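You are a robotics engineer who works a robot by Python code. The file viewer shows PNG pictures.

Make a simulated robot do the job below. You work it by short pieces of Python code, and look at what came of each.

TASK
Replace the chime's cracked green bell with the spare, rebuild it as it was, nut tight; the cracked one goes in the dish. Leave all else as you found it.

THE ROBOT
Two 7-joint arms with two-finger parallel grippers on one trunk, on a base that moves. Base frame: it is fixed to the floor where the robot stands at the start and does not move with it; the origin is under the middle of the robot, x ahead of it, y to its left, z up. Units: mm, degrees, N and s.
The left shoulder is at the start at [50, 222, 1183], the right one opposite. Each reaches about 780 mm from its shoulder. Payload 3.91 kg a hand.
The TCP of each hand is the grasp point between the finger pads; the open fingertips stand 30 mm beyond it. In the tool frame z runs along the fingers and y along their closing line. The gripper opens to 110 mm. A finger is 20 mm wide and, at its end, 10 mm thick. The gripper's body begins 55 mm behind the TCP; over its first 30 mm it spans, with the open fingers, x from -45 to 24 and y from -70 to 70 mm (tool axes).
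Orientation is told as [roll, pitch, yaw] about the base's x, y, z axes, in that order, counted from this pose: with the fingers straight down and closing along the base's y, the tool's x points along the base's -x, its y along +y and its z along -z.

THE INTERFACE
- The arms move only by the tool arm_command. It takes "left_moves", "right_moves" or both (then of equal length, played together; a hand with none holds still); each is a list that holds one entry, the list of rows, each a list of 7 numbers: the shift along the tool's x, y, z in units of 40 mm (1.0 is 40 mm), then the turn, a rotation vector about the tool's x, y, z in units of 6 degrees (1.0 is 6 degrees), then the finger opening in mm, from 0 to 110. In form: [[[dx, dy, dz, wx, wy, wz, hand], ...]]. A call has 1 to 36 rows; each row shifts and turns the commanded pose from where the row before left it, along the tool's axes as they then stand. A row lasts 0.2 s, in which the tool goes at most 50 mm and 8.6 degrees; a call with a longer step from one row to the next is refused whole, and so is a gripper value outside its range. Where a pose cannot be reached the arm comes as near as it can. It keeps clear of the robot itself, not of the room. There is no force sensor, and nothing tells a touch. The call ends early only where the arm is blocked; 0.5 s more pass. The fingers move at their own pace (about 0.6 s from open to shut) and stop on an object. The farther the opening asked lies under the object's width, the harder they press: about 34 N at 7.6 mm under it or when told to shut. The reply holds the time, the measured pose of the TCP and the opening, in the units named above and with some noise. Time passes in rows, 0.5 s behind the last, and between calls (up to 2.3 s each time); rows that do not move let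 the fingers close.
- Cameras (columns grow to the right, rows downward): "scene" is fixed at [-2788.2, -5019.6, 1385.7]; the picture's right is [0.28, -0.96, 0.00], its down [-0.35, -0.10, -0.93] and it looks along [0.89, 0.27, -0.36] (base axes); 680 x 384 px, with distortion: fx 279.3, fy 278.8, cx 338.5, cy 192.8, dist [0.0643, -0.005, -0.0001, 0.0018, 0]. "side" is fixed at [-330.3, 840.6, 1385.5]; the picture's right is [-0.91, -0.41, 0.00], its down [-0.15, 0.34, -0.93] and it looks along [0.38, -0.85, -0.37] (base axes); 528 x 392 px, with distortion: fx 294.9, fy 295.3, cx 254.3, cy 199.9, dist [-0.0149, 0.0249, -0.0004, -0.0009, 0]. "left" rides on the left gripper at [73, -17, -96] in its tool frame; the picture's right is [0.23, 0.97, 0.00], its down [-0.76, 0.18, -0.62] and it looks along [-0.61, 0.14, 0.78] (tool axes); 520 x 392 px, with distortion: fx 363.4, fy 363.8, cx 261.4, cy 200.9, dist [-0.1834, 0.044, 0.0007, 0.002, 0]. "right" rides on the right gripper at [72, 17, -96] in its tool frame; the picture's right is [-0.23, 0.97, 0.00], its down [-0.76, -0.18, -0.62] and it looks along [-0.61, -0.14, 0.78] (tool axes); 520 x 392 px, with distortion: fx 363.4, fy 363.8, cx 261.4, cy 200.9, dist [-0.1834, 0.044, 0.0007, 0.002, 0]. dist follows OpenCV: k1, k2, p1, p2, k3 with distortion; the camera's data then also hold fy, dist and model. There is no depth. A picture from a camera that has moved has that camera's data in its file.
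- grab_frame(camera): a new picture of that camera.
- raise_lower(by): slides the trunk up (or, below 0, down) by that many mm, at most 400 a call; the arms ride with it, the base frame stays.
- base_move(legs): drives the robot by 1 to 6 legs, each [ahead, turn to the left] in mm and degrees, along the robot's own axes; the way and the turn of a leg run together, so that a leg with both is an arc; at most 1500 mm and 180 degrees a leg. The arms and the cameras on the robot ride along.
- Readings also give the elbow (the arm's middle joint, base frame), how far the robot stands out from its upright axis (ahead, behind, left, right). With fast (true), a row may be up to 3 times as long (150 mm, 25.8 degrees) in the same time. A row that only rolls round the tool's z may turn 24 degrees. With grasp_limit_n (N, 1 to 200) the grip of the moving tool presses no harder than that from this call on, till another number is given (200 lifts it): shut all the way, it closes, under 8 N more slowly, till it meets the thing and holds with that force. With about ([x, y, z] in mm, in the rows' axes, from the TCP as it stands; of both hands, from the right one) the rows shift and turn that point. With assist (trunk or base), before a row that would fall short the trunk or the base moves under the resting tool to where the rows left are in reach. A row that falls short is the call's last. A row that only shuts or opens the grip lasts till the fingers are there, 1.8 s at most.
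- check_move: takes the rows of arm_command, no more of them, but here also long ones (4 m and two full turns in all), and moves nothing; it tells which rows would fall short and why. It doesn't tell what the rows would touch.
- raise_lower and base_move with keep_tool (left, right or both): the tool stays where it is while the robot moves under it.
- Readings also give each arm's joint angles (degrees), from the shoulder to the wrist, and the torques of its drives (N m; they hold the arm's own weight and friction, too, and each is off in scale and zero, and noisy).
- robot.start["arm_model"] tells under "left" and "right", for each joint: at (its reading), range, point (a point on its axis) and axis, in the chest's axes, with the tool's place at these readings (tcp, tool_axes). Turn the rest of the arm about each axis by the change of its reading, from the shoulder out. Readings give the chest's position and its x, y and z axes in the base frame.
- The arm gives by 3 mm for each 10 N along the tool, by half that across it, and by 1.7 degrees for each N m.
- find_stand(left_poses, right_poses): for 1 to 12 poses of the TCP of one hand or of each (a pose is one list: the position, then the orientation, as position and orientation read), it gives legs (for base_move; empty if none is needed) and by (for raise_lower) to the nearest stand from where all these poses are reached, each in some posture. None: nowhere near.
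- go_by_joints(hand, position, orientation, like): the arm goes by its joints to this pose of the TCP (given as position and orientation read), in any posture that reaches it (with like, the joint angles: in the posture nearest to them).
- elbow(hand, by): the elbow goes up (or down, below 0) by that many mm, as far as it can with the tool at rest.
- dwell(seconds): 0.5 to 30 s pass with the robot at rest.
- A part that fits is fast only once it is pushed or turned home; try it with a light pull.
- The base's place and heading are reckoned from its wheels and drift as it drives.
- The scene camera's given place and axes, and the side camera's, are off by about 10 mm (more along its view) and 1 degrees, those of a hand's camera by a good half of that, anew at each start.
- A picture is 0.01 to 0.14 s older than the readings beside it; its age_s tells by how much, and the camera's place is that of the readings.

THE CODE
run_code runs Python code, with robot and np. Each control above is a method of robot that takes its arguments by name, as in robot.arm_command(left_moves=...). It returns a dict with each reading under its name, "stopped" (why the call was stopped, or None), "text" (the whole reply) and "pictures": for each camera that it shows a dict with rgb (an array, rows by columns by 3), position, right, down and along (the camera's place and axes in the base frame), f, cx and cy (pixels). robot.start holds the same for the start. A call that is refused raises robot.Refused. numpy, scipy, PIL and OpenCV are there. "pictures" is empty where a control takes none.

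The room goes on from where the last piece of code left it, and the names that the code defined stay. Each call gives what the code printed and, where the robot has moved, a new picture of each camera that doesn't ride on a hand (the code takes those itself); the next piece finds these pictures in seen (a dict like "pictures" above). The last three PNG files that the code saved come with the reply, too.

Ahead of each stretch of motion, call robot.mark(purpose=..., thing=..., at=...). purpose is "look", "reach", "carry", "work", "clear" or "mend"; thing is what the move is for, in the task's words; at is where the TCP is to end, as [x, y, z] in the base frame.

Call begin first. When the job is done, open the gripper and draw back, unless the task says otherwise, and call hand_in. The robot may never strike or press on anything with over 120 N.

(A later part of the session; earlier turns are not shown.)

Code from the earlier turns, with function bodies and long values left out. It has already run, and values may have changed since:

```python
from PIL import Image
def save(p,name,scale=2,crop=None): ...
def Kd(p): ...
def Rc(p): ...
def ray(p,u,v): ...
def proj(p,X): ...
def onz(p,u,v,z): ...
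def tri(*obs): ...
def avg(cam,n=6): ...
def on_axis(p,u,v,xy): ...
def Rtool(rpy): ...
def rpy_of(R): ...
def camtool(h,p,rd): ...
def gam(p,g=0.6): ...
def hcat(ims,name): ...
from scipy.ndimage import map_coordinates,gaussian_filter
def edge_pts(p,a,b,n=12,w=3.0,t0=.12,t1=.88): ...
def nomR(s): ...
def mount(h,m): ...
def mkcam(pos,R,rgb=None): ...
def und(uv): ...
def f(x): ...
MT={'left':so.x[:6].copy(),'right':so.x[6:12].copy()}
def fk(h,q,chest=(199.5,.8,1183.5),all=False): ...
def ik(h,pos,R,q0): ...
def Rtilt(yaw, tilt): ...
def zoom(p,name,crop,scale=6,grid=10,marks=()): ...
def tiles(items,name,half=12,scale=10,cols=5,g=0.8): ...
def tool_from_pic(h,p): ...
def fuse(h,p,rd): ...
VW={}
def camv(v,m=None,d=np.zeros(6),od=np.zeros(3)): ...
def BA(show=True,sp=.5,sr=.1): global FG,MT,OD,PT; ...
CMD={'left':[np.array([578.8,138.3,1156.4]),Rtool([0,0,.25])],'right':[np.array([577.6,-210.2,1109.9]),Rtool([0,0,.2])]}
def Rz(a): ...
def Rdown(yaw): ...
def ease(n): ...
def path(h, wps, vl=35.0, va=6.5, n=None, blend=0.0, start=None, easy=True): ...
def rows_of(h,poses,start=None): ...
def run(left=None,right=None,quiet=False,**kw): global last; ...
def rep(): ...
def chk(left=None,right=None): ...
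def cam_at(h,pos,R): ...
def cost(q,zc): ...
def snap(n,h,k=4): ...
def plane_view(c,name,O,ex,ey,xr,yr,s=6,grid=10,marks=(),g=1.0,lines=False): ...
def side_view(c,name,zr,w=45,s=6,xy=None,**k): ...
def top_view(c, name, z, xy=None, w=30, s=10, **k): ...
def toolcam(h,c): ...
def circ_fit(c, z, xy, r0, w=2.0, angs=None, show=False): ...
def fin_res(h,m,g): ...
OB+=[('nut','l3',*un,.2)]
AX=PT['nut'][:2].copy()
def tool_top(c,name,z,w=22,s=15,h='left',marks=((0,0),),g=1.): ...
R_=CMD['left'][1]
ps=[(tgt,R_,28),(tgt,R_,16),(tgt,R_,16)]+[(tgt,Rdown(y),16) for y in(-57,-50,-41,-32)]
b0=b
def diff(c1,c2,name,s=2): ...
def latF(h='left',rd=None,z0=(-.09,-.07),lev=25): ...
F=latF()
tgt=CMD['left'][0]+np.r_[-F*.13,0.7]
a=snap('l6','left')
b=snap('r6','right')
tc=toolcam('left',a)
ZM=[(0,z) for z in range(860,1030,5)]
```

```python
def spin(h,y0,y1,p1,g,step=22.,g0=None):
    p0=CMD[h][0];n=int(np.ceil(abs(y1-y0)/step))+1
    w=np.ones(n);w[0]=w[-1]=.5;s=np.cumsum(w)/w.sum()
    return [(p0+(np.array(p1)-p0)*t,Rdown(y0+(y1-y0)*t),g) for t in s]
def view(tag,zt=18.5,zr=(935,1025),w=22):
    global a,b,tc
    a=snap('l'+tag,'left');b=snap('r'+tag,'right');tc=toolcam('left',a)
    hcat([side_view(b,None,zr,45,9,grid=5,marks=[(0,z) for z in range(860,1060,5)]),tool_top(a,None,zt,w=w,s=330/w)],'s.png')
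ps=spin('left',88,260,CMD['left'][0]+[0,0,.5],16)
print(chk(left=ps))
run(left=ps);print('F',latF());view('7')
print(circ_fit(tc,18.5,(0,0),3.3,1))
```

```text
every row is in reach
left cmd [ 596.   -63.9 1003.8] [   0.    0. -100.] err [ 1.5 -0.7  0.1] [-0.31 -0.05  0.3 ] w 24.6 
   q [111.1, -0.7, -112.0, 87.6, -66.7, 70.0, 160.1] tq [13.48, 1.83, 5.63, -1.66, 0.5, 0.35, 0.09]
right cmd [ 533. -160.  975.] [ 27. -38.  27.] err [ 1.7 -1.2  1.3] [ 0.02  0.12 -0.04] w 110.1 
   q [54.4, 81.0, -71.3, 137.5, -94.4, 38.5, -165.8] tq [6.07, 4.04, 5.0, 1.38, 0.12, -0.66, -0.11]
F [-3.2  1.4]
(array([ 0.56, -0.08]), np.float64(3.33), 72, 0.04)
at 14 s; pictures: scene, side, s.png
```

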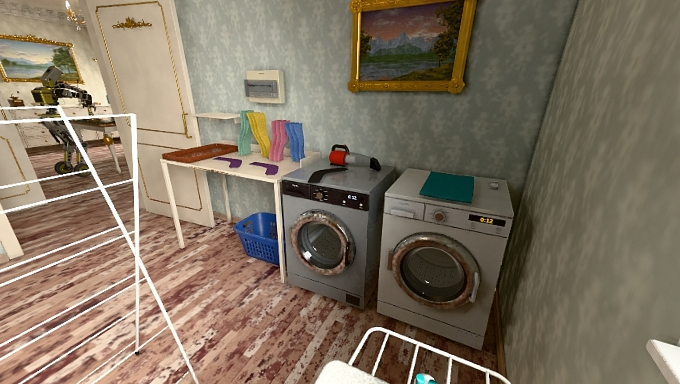

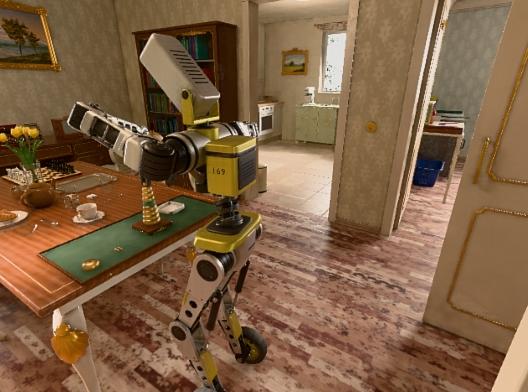

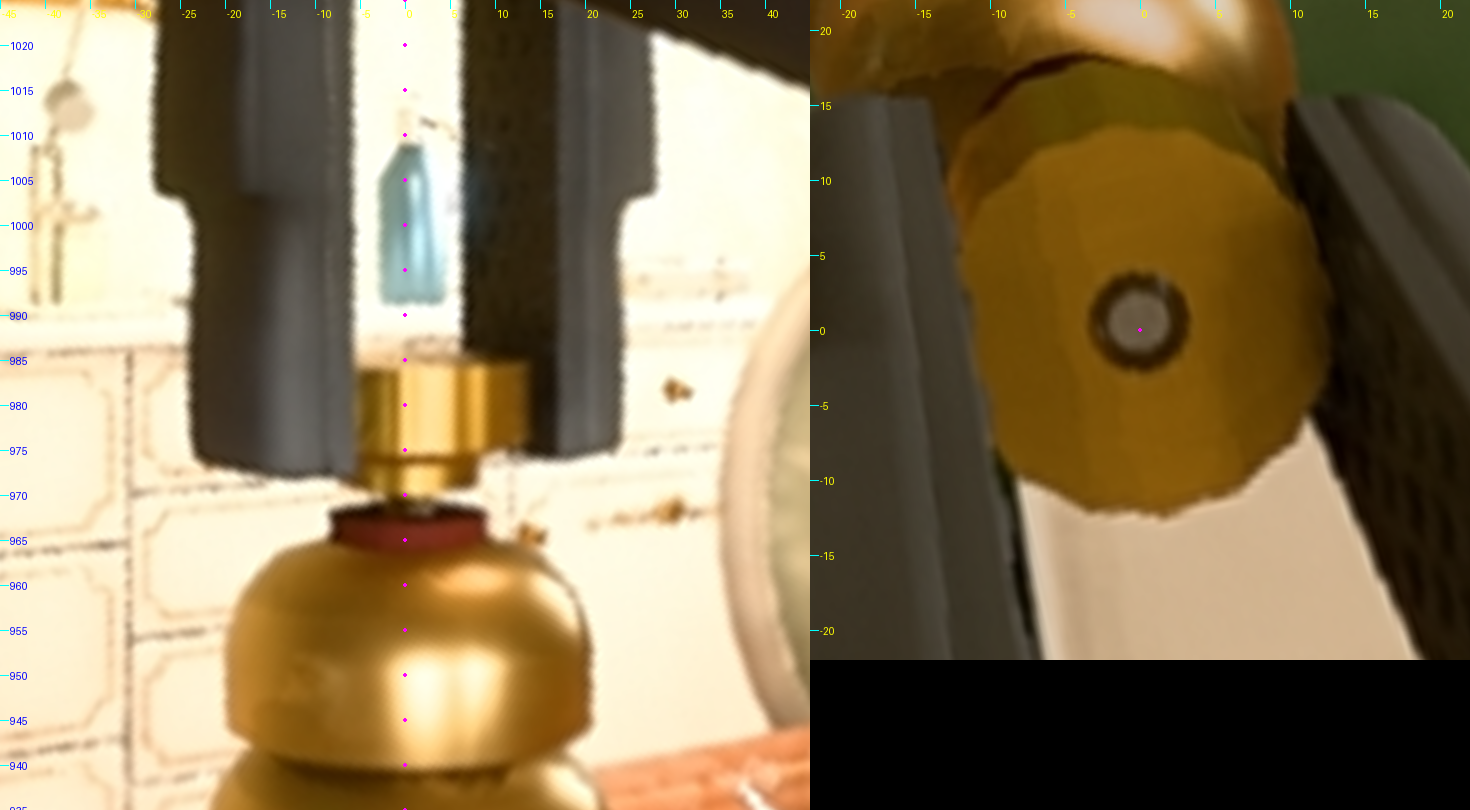

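```python
P=CMD['left'][0].copy();P[2]=1003.5
ps=[(CMD['left'][0],Rdown(260),36)]+spin('left',260,-55,P,36)+[(P,Rdown(-55),16)]
run(left=ps,quiet=True);print('F',latF(),last['left_width'],last['left_joint angles'])
ps=spin('left',-55,260,P+[0,0,2.0],16)
run(left=ps);print('F',latF());view('8')
print(circ_fit(tc,18.5,(0,0),3.3,1))
```

```text
F [ 0.4 -0.5] 24.6 [95.2, 3.2, -93.4, 87.7, -84.7, 87.2, -150.9]
left cmd [ 596.   -63.9 1005.5] [   0.    0. -100.] err [ 1.2 -1.  -0.4] [-0.15 -0.28  0.5 ] w 23.5 
   q [110.7, -0.3, -110.9, 87.6, -67.4, 71.1, 160.6] tq [11.79, 1.13, 4.26, -0.73, 0.48, 0.6, 0.02]
right cmd [ 533. -160.  975.] [ 27. -38.  27.] err [1.6 1.1 1.9] [-0.  0. -0.] w 110.1 
   q [54.7, 81.0, -71.1, 137.6, -94.3, 38.8, -165.5] tq [6.31, 4.23, 4.95, 1.17, 0.13, -0.64, -0.11]
F [-3.3  2.6]
(array([ 1.46, -0.35]), np.float64(3.29), 72, 0.03)
at 23 s; pictures: scene, side, s.png
```

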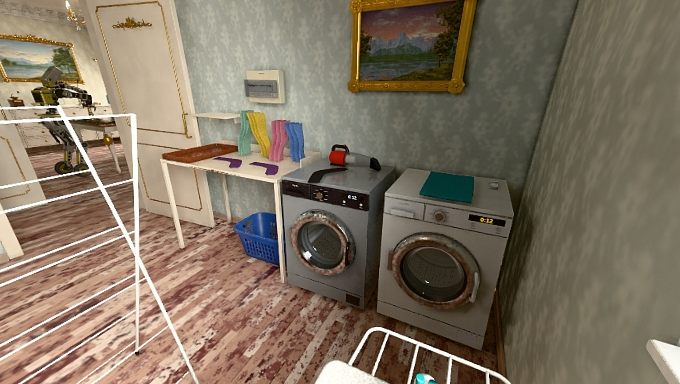

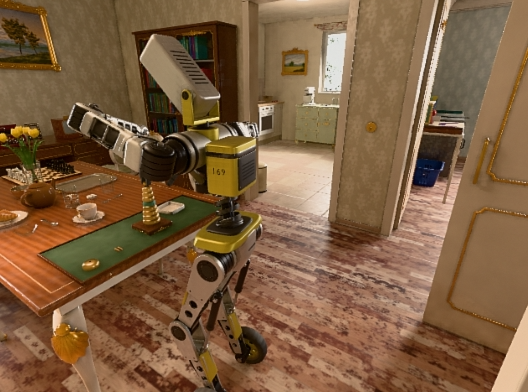

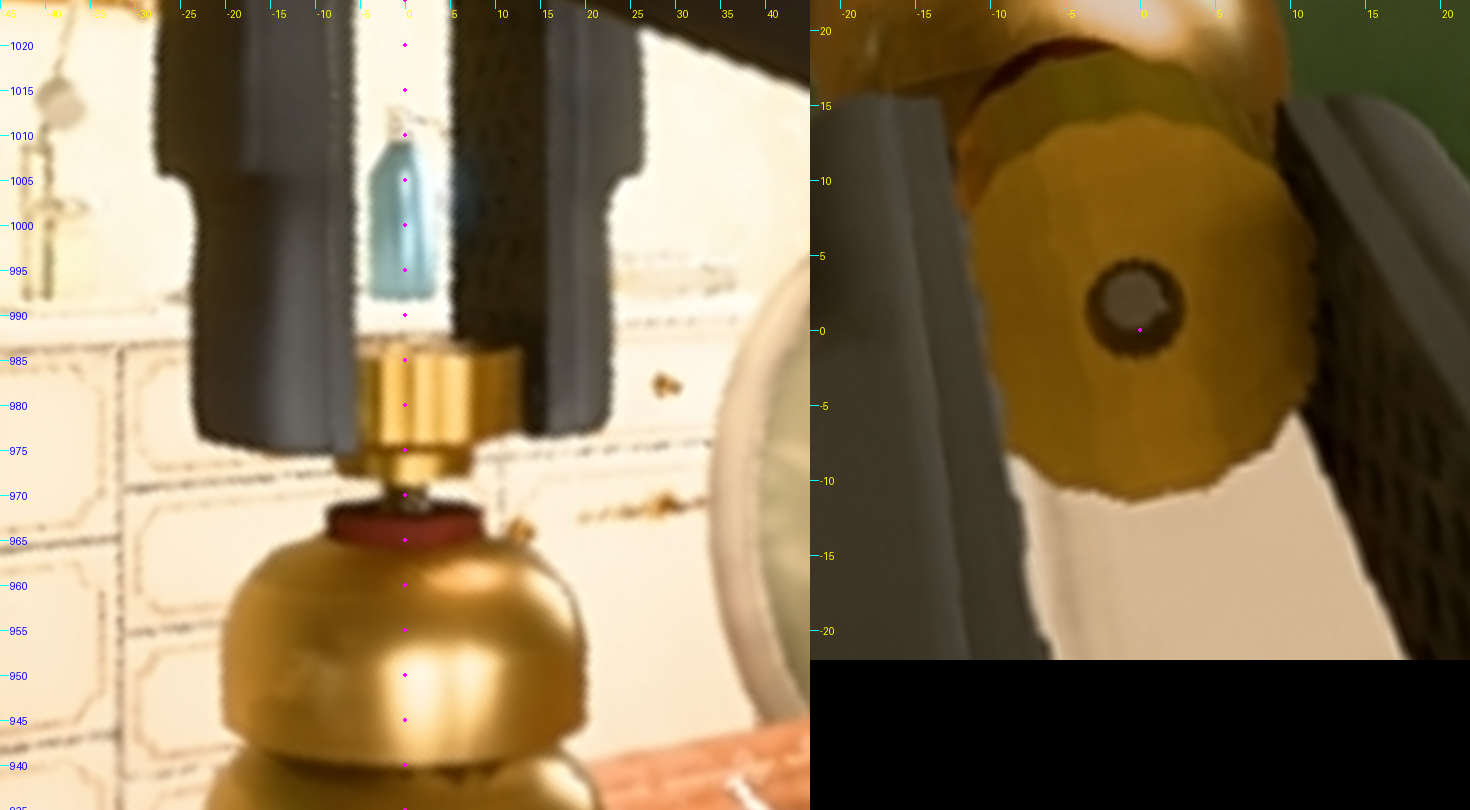

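```python
cfix=dict(VW['r4']['c'])
def zprof(n,off,zr=(955,1000),wd=1.5):
    c=dict(cfix);c['rgb']=VW[n]['p']['rgb']
    d=np.r_[AX-c['position'][:2],0];d/=np.linalg.norm(d);ex=np.cross(d,[0,0,1.]);zs=np.arange(*zr,.05);g=0
    for o in np.linspace(off-wd,off+wd,5):
        q=proj(c,np.r_[AX,0]+o*ex+zs[:,None]*np.array([0,0,1.]));g=g+map_coordinates(c['rgb'][...,2].astype(float),[q[:,1],q[:,0]],order=3)
    gr=np.gradient(g/5);i=[k for k in range(1,len(zs)-1) if abs(gr[k])>2 and abs(gr[k])>=abs(gr[k-1]) and abs(gr[k])>abs(gr[k+1])]
    return [(round(zs[k],2),round(gr[k],1)) for k in i]
for n in('r3','r6','r7','r8'): print(n,zprof(n,0.5,(978,991)),zprof(n,-14,(955,968),.5))
F=latF();tgt=CMD['left'][0]+np.r_[-F*.1,3]
run(left=path('left',[(tgt,None,16)],n=2));print('F',latF());view('9')
print('r9',zprof('r9',0.5,(978,995)),zprof('r9',-14,(955,968),.5))
```

```text
r3 [(np.float64(983.7), np.float64(-2.3)), (np.float64(984.95), np.float64(5.3)), (np.float64(987.1), np.float64(-2.5)), (np.float64(987.95), np.float64(4.4))] [(np.float64(963.7), np.float64(5.5))]
r6 [(np.float64(984.05), np.float64(-2.6)), (np.float64(985.25), np.float64(5.3)), (np.float64(987.05), np.float64(-2.6)), (np.float64(987.95), np.float64(4.4))] [(np.float64(963.7), np.float64(5.9))]
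r7 [(np.float64(985.85), np.float64(2.0)), (np.float64(987.85), np.float64(3.4))] [(np.float64(964.1), np.float64(5.7))]
r8 [(np.float64(987.8), np.float64(4.7))] [(np.float64(963.4), np.float64(5.5))]
left cmd [ 596.4  -64.2 1008.5] [   0.    0. -100.] err [ 0.9 -0.8 -3.4] [-0.02 -0.1   0.2 ] w 23.5 
   q [110.7, -0.5, -110.9, 87.3, -67.2, 71.4, 160.2] tq [14.21, 2.79, 6.84, -2.43, -0.17, 0.22, -0.01]
right cmd [ 533. -160.  975.] [ 27. -38.  27.] err [1.7 1.2 1.9] [-0.  0. -0.] w 110.1 
   q [54.7, 81.0, -71.1, 137.6, -94.3, 38.8, -165.5] tq [6.47, 4.02, 5.09, 1.19, 0.15, -0.62, -0.1]
F [0.2 1.4]
r9 [(np.float64(986.25), np.float64(2.0)), (np.float64(987.8), np.float64(4.6)), (np.float64(991.35), np.float64(-4.9))] [(np.float64(963.4), np.float64(5.4))]
at 24 s; pictures: scene, side, s.png
```

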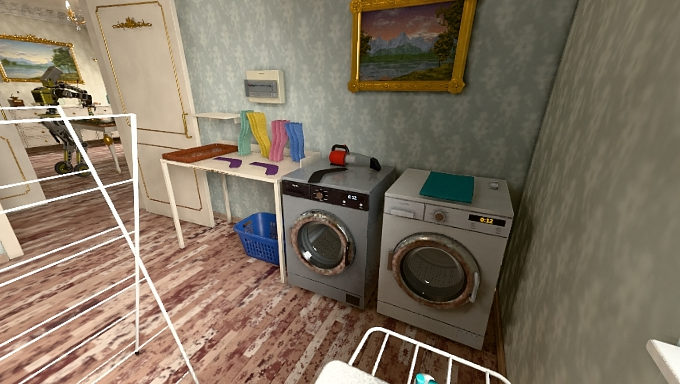

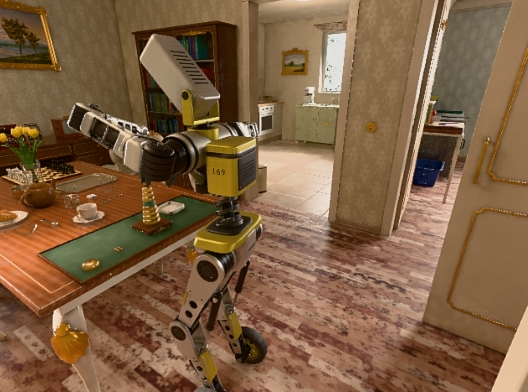

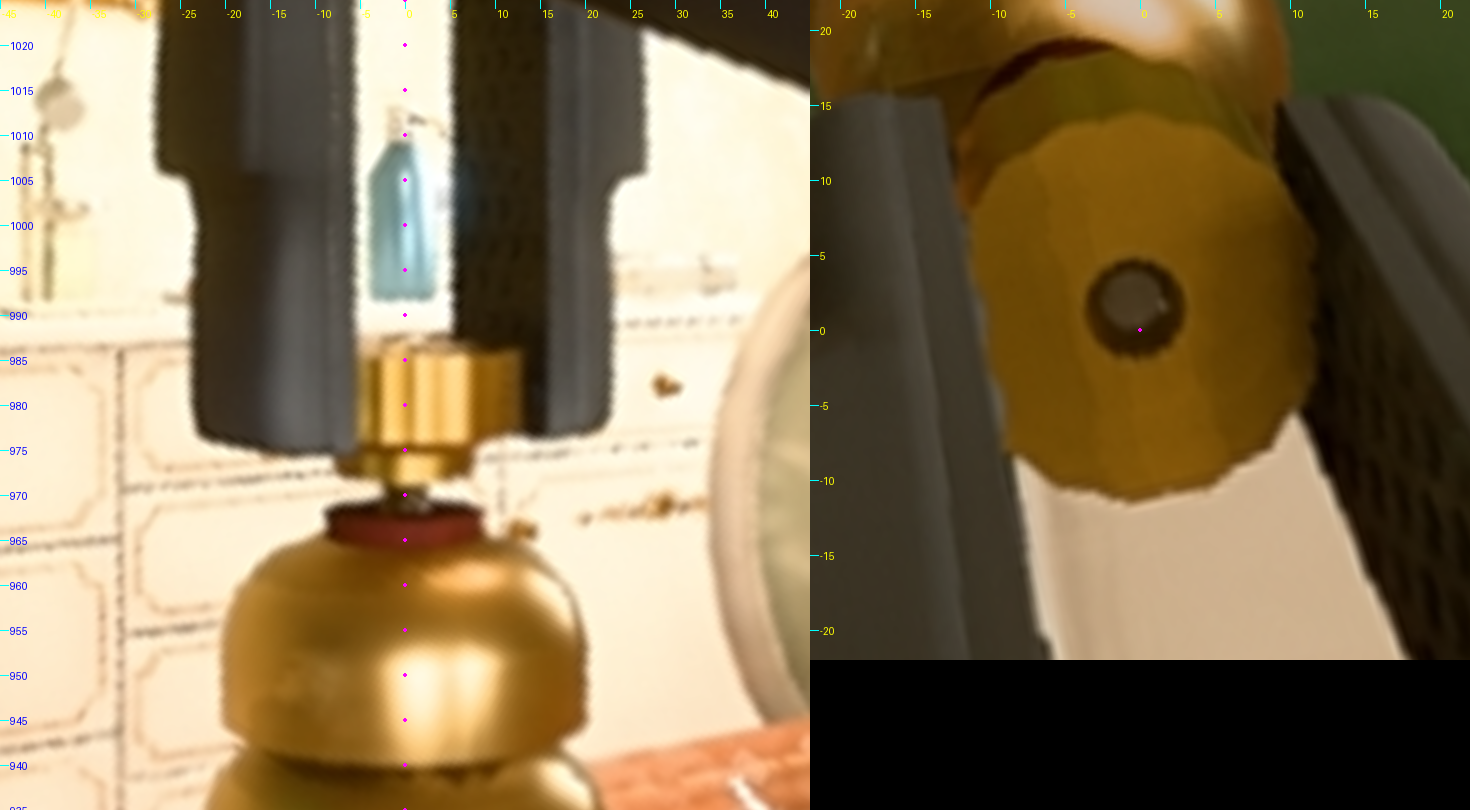

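```python
NX=np.array([596.2,-64.1]);turned=637
def nut_top():
    # height of the nut's near top edge above its first place, from the right camera
    c=dict(cfix);c['rgb']=b['rgb']
    return c
def stroke(z0,bias=1.6,y0=-55,y1=260,yfrom=260):
    global turned
    P=np.r_[NX,z0]
    ps=[(np.r_[NX,z0+.5],Rdown(yfrom),36)]+spin('left',yfrom,y0,P,36)
    ps[1:]=[(P,q[1],36) for q in ps[1:]]
    ps+=[(P,Rdown(y0),16)]
    run(left=ps,quiet=True);print('regrip F',latF(),last['left_width'])
    run(left=spin('left',y0,y1,P+[0,0,(y1-y0)/360*1.5+bias],16),quiet=True);turned+=y1-y0
    print('turned',turned,'cmd z',CMD['left'][0][2],'err',(np.array(last['left_position'])-CMD['left'][0]).round(1),'F',latF(),last['left_width'],last['left_joint torques'])
stroke(1005.2);view('10');print(circ_fit(tc,18.5,(0,0),3.3,1.5))
```

```text
regrip F [-1.4 -0.2] 23.1
turned 952 cmd z 1008.1125000000001 err [ 0.8 -0.9 -2.7] F [-3.4  1.9] 23.1 [14.29, 1.88, 6.44, -1.51, 0.53, 0.45, 0.09]
(array([ 0.37, -0.26]), np.float64(3.29), 72, 0.02)
at 32 s; pictures: scene, side, s.png
```

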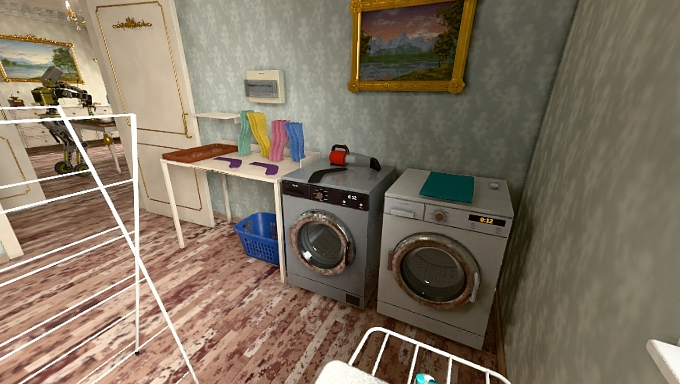

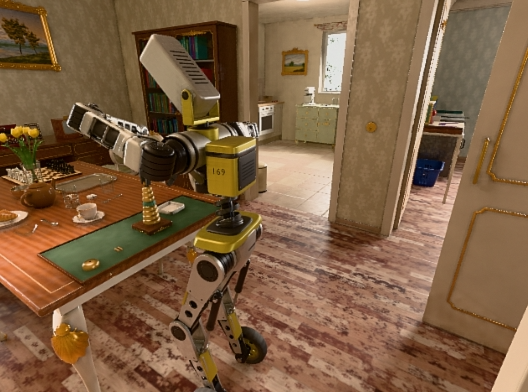

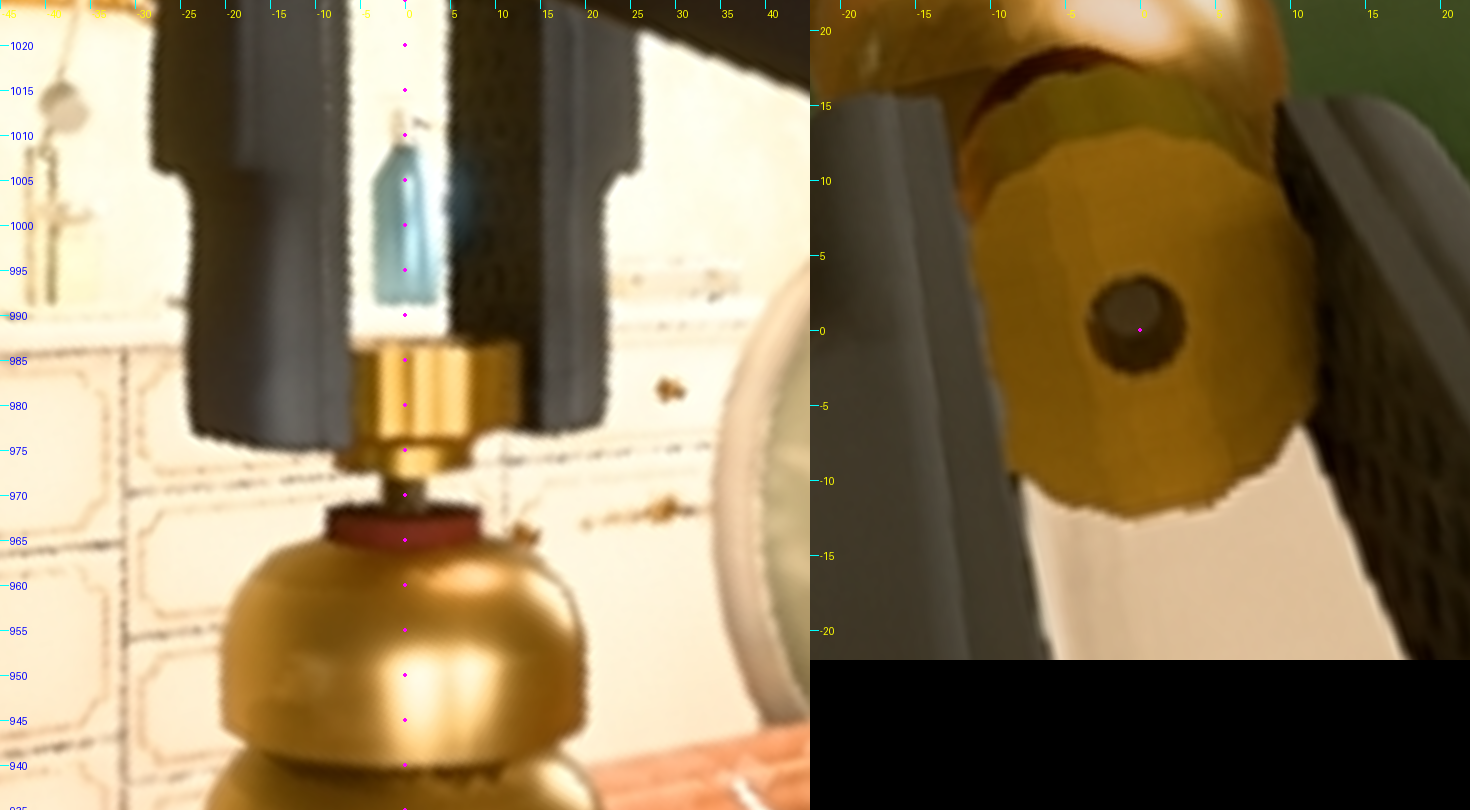

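```python
stroke(1006.2,bias=1.3);view('11');print(circ_fit(tc,18.5,(0,0),3.3,1.5))
```

```text
regrip F [-2.5 -1. ] 23.2
turned 1267 cmd z 1008.8125 err [ 0.3  0.1 -0.7] F [-2.  -2.5] 23.1 [14.12, 0.29, 7.13, -2.01, 0.39, -0.53, 0.04]
(array([ 0.52, -0.37]), np.float64(3.28), 72, 0.04)
at 40 s; pictures: scene, side, s.png
```

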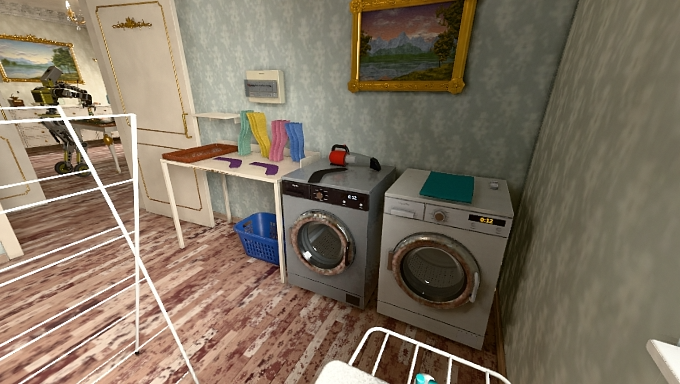

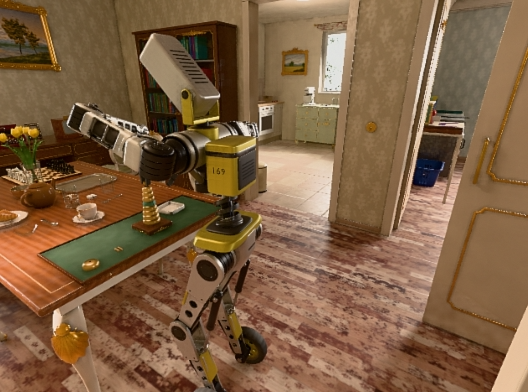

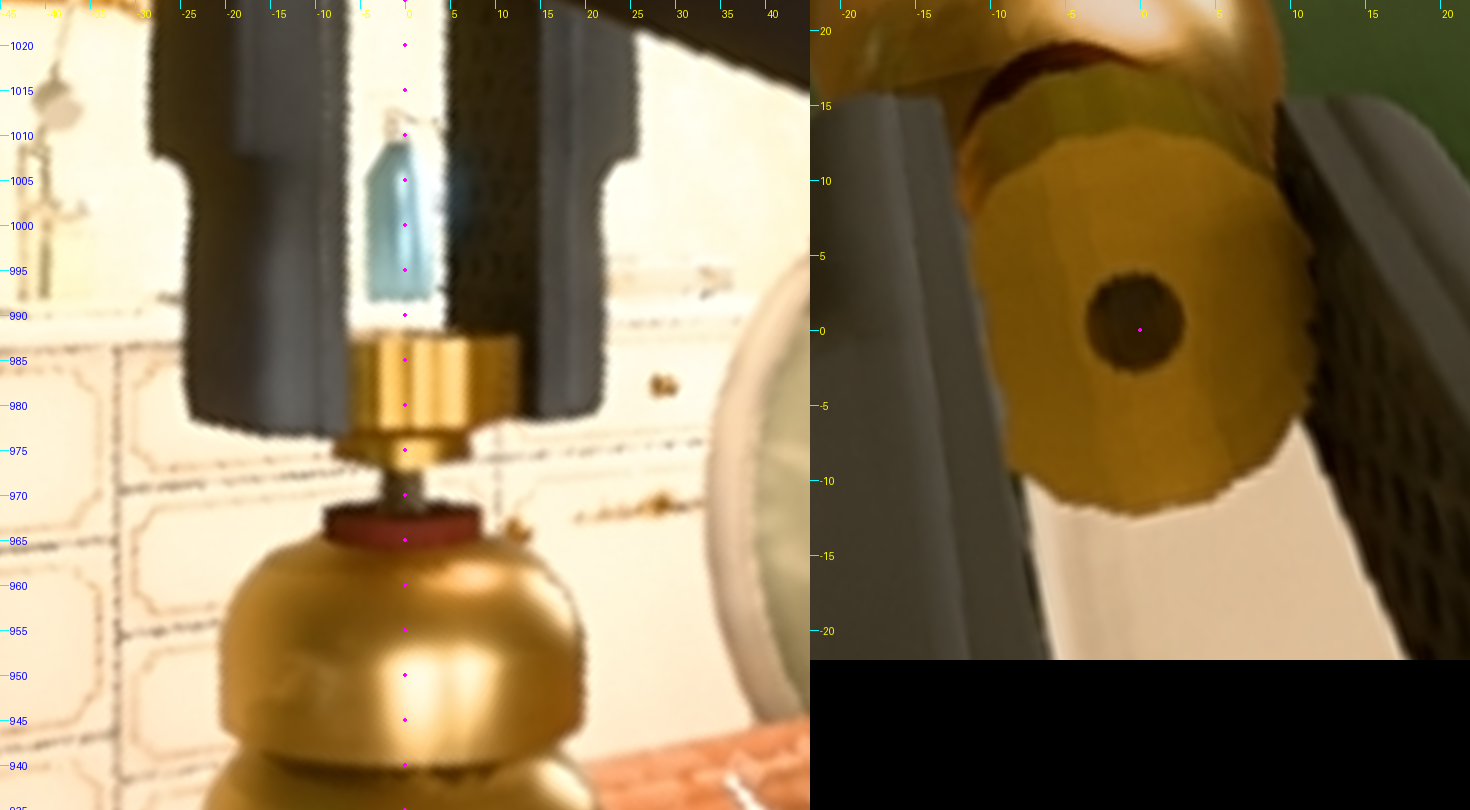

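```python
stroke(1007.3,bias=1.6);view('12');print(circ_fit(tc,18.5,(0,0),3.3,1.5))
```

```text
regrip F [-1.6 -0.3] 23.6
turned 1582 cmd z 1010.2125 err [-0.3 -0.5 -0.7] F [-0.2  0.4] 23.0 [12.03, 1.63, 5.64, -2.08, -0.07, 0.02, -0.03]
(array([ 0.46, -0.47]), np.float64(3.27), 72, 0.02)
at 48 s; pictures: scene, side, s.png
```

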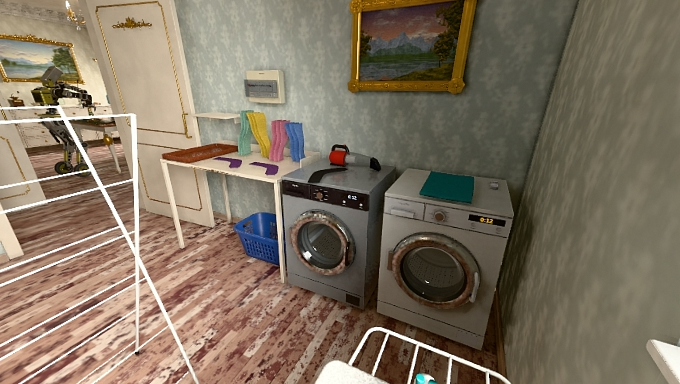

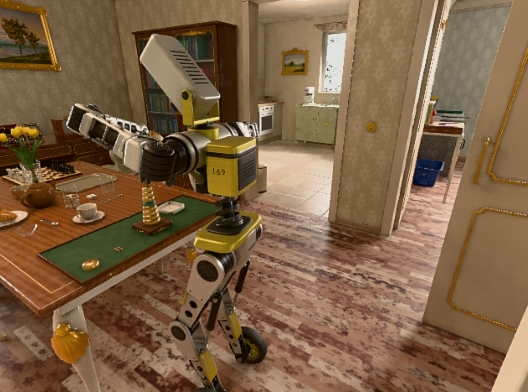

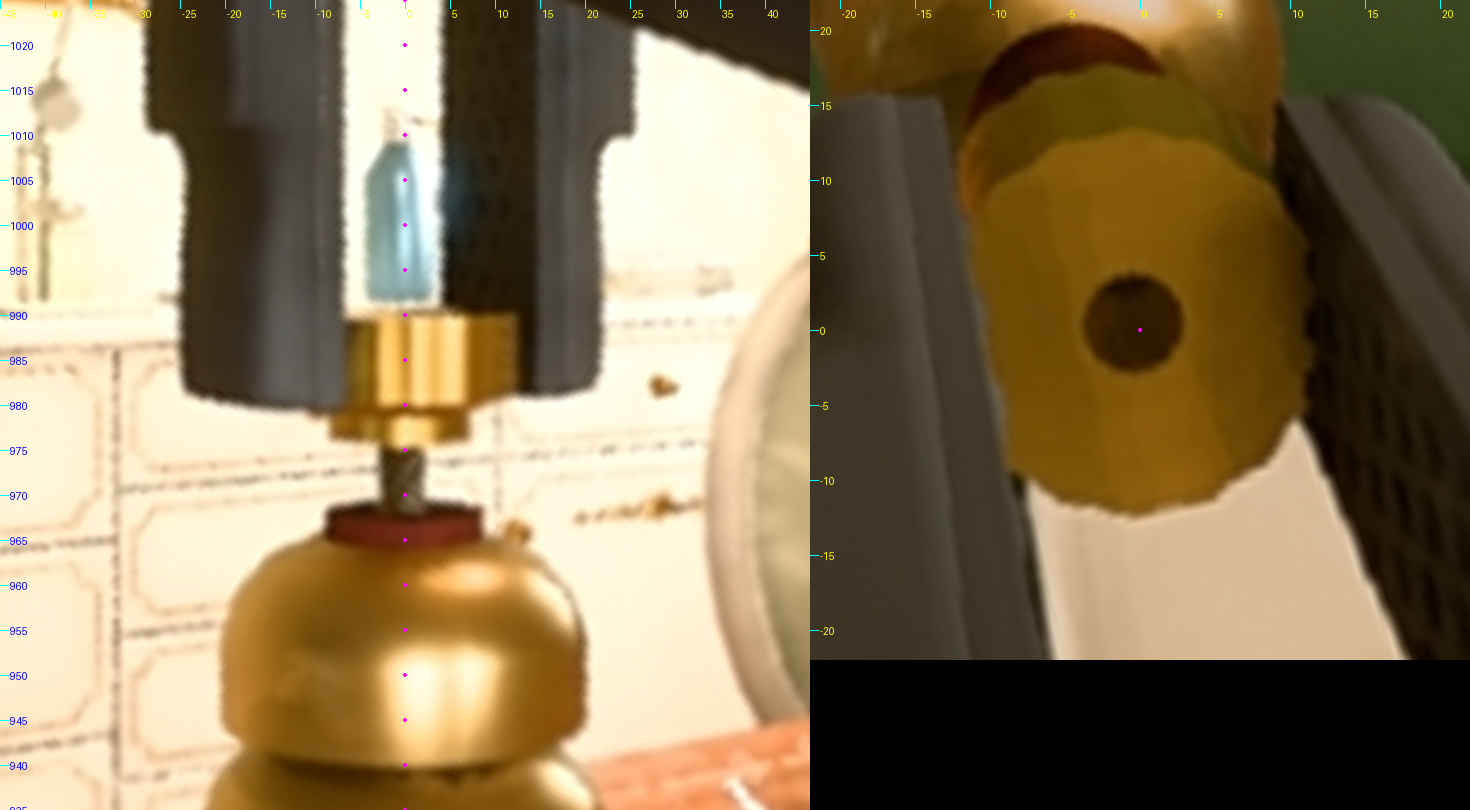

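```python
robot.mark(purpose='carry',thing='the nut',at=[575,80,801])
print(proj(b,[[575,80,767],[600,90,767],[650,85,767],[665,165,767],[675,250,767]]).round())
run(left=path('left',[(np.r_[NX,1036],None,16)],n=3))
view('13');save(a,'l.png')
ps=path('left',[([585,60,1030],Rdown(200),16),([575,80,830],Rdown(170),16)],blend=50,vl=30)
print(len(ps),chk(left=ps))
```

```text
[[303.  -5.]
 [297.  14.]
 [271.  47.]
 [306.  57.]
 [338.  63.]]
left cmd [ 596.2  -64.1 1036. ] [   0.    0. -100.] err [ 1.7  0.6 -0.5] [-0.08  0.12 -0.2 ] w 23.0 
   q [112.5, 0.8, -107.4, 86.6, -65.6, 75.6, 158.8] tq [11.97, 1.9, 5.32, -2.13, -0.16, -0.07, 0.1]
right cmd [ 533. -160.  975.] [ 27. -38.  27.] err [1.4 1.2 2. ] [-0.05  0.09  0.2 ] w 110.1 
   q [54.6, 81.0, -71.1, 137.6, -94.3, 38.7, -165.5] tq [6.15, 3.98, 5.14, 1.27, 0.13, -0.62, -0.1]
16 every row is in reach
at 49 s; pictures: scene, side, s.png, l.png
```

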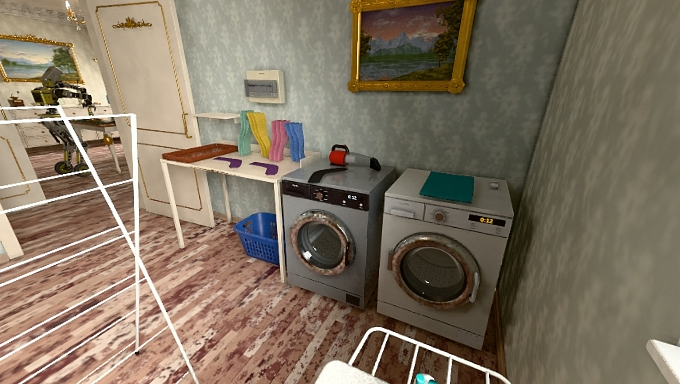

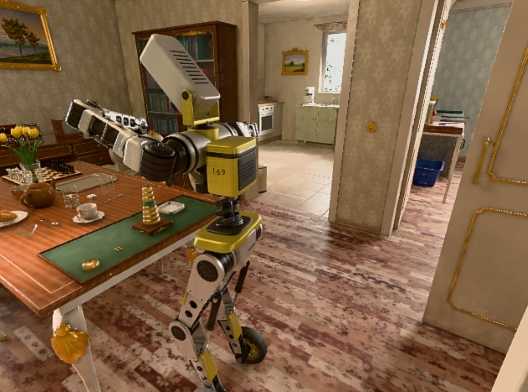

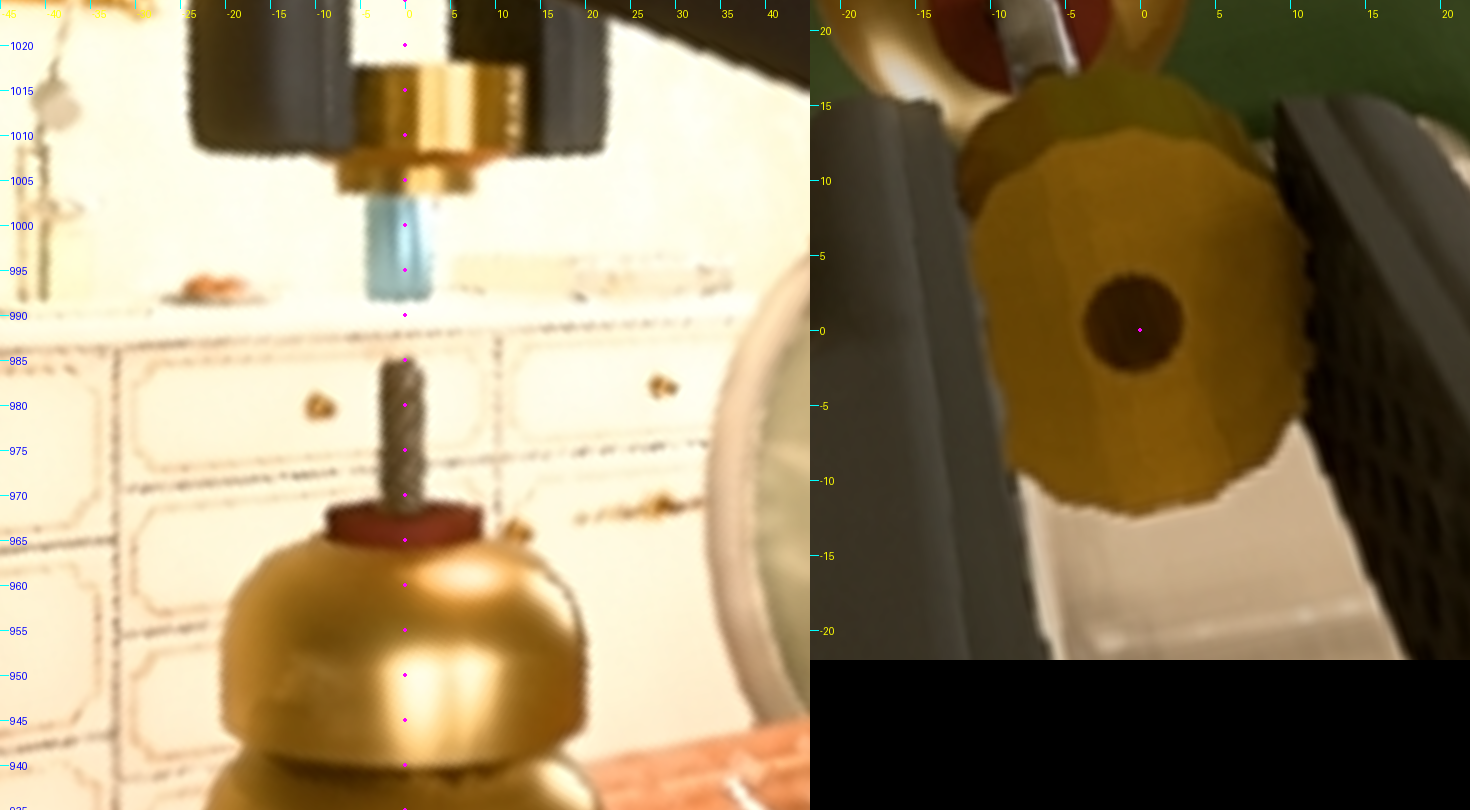

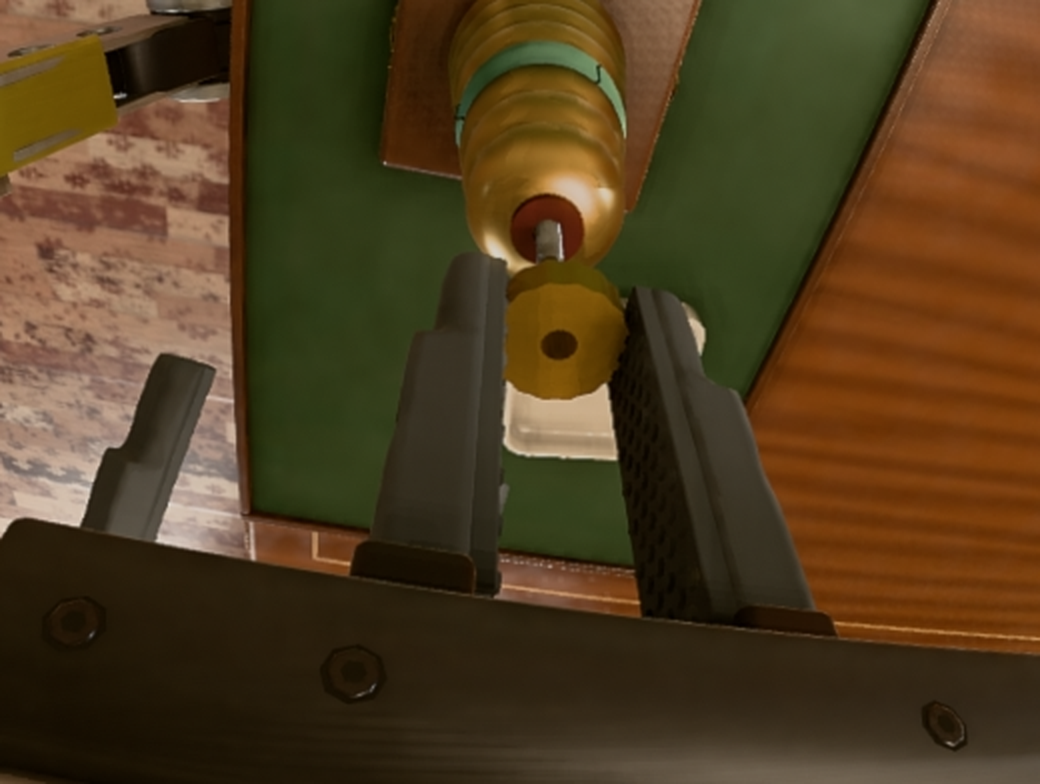

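```python
b13=b;a13=a
b2=avg('right');a2=avg('left');print(np.abs(b2['rgb'].astype(int)-VW['r13']['p']['rgb']).max(),np.abs(a2['rgb'].astype(int)-VW['l13']['p']['rgb']).max(),a2['position']-VW['l13']['p']['position'])
c=dict(b);c['rgb']=b2['rgb'];i1=side_view(c,None,(935,1025),45,9,grid=5,marks=ZM)
NP=np.array([592,82.])
ps=path('left',[([592,60,1030],Rdown(205),16),([*NP,830],Rdown(170),16)],blend=50,vl=30)
run(left=ps)
a=snap('l14','left');b=snap('r14','right');save(a,'l.png')
hcat([i1,side_view(b,None,(750,850),50,8,xy=NP,grid=5)],'s.png')
```

```text
9 5 [0. 0. 0.]
left cmd [592.  82. 830.] [  0.   0. 170.] err [ 0.9  0.3 -0.3] [ 0.1  -0.02 -0.3 ] w 23.0 
   q [89.6, 22.2, -121.0, 100.6, -96.7, 59.6, 69.9] tq [12.34, 0.17, 5.0, 0.09, -0.09, -0.11, -0.07]
right cmd [ 533. -160.  975.] [ 27. -38.  27.] err [1.5 1.2 2.1] [-0.12  0.05  0.04] w 110.1 
   q [54.9, 81.1, -70.9, 137.7, -94.0, 39.0, -165.4] tq [5.79, 3.62, 5.13, 0.98, 0.17, -0.66, -0.16]
at 53 s; pictures: scene, side, l.png, s.png
```

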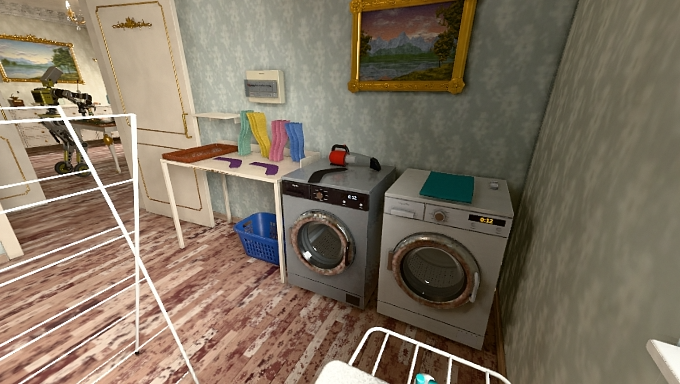

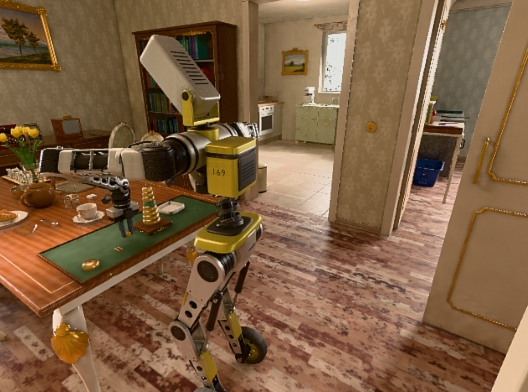

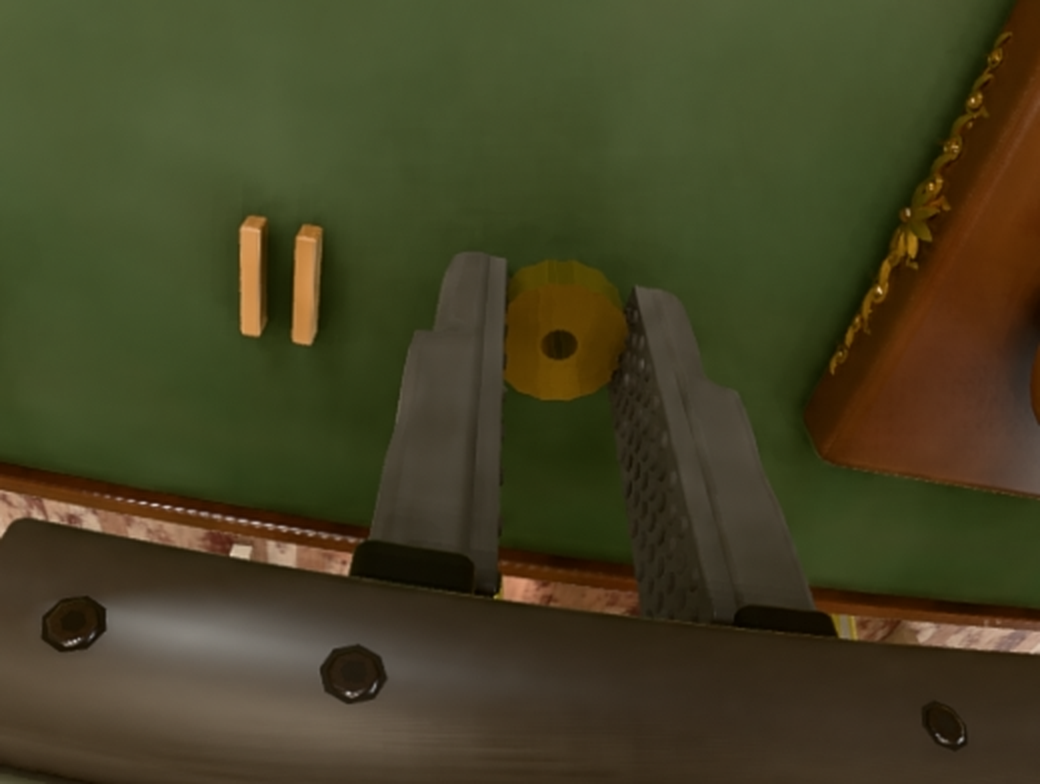

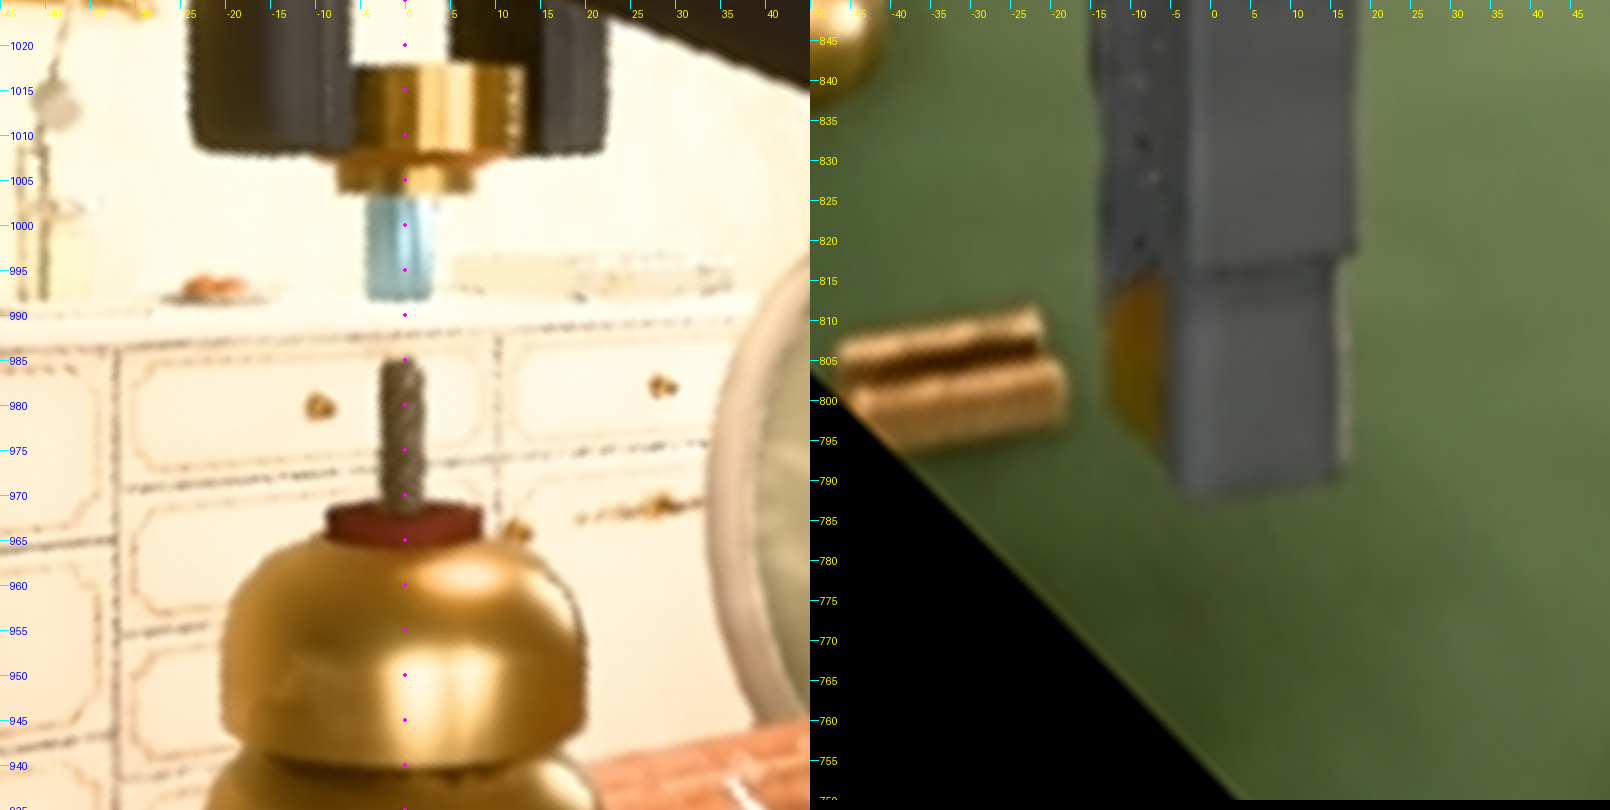

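```python
zoom(a,'l.png',(110,100,170,180),12,5,proj(a,[PT['stA'],PT['stB']]))
```

```text
at 53 s; pictures: l.png
```

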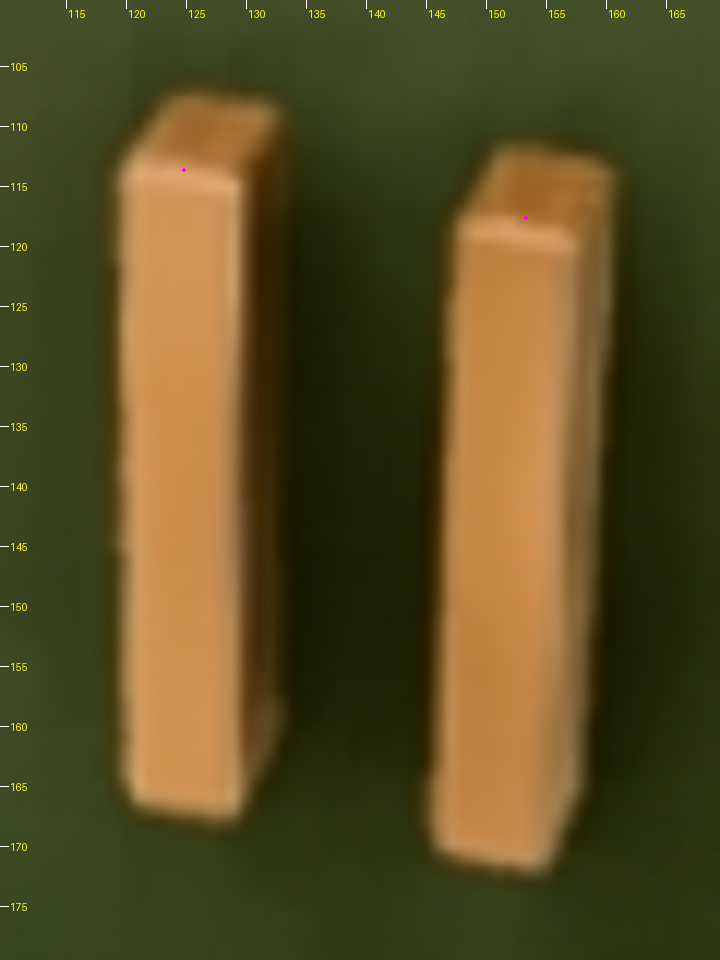

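```python
OB+=[('stB','l14',124.6,113.3,.4),('stA','l14',152.8,118.0,.4)]
for k in [k for k in VW if k not in {o[1] for o in OB}]: VW[k]['skip']=True
ALL=VW;VW={k:v for k,v in ALL.items() if not v.get('skip')}
MT_old={h:MT[h].copy() for h in MT}
BA();VW=ALL;a=VW['l14']['c']
print(on_axis(a,128,108,PT['stB'][:2]),on_axis(a,155.7,112.3,PT['stA'][:2]))
print(onz(a,124.7,167.3,PT['stB'][2]),onz(a,150.3,171.5,PT['stA'][2]))
```

```text
mounts [-1.490e+00 -7.230e+00  4.370e+00 -2.400e-01 -0.000e+00  1.500e-01
  6.620e+00  4.620e+00  1.000e-02 -8.200e-01 -5.200e-01 -3.900e-01
  9.900e+00  1.620e+00  2.996e+01 -2.000e+00 -4.500e-01  7.000e-02] 
sd [0.36 0.26 0.54 0.07 0.12 0.12 0.41 0.43 0.55 0.09 0.17 0.16 0.07 0.29
 0.39 1.04 1.47 0.14]
baseFL [667.9 -14.6 787.2] [1.8 1.  3.5]
baseFR [ 648.  -134.2  788.2] [1.7 1.  1.8]
baseNL [547.6   4.3 784.5] [0.8 0.5 2.1]
baseNR [ 529.5 -114.6  785.4] [1.5 0.8 2.2]
inlay [584.  414.8 760.2] [1.1 1.8 2.2]
matFL [835.2 292.6 771.7] [2.3 2.  2.9]
matFR [ 713.8 -439.6  770.4] [3.5 3.1 5. ]
matNL [525.1 342.9 773.5] [1.1 1.7 2.9]
nut [596.8 -64.7 984.1] [0.4 0.3 0.6]
spare [584.  267.  788.2] [0.8 1.1 1.6]
stA [594.6 137.4 774.8] [0.6 0.5 1.2]
stB [596.7 150.3 774.7] [0.6 0.6 1.2]
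big res [('matFL', 'l1', [1.4, 0.2]), ('baseFL', 'l0', [1.5, 0.8]), ('baseFR', 'r1', [1.6, -0.5]), ('baseNL', 'r0', [0.3, -2.6])]
view d {'l0': [-0.08, -0.09, -0.09, -0.01, 0.02, -0.04], 'r0': [0.05, 0.06, 0.05, 0.02, -0.01, 0.03], 'l1': [-0.05, -0.2, 0.2, -0.02, -0.01, 0.01], 'r1': [0.18, -0.03, -0.0, 0.03, 0.0, -0.02], 'l2': [-0.14, -0.04, 0.04, -0.03, 0.03, 0.02], 'r2': [-0.24, 0.12, -0.19, -0.05, -0.02, -0.05], 'l3': [0.29, 0.24, 0.01, 0.01, -0.01, -0.0], 'l14': [0.0, -0.06, -0.01, -0.0, -0.0, 0.0]}
[596.77847041 150.35692181 769.14901101] [594.64084959 137.44581899 768.9023747 ]
[567.43571725 155.20427121 774.69892124] [565.38667339 142.32396738 774.76355325]
at 53 s; pictures: none, as the robot has not moved
```

```python
run(left=path('left',[([*NP,802],None,16)],n=4));print(latF())
a=snap('l15','left');tc=toolcam('left',a);print(circ_fit(tc,18.5,(0,0),3.3,1.5))
b=snap('r15','right')
zoom(b,'r.png',(270,0,350,60),10,5)
```

```text
left cmd [592.  82. 802.] [  0.   0. 170.] err [ 0.1 -0.5 -0.1] [ 0.1  -0.02  0.1 ] w 23.0 
   q [86.1, 20.9, -122.1, 97.3, -99.1, 57.5, 69.9] tq [12.11, -0.56, 4.7, 0.44, -0.11, -0.05, 0.08]
right cmd [ 533. -160.  975.] [ 27. -38.  27.] err [1.4 1.3 2. ] [-0.05  0.09 -0.  ] w 110.1 
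   q [54.9, 81.1, -70.9, 137.7, -94.0, 39.0, -165.4] tq [6.11, 3.93, 5.04, 1.22, 0.12, -0.63, -0.11]
[0.1 0.1]
(array([ 0.47, -0.45]), np.float64(3.27), 72, 0.02)
at 54 s; pictures: scene, side, r.png
```

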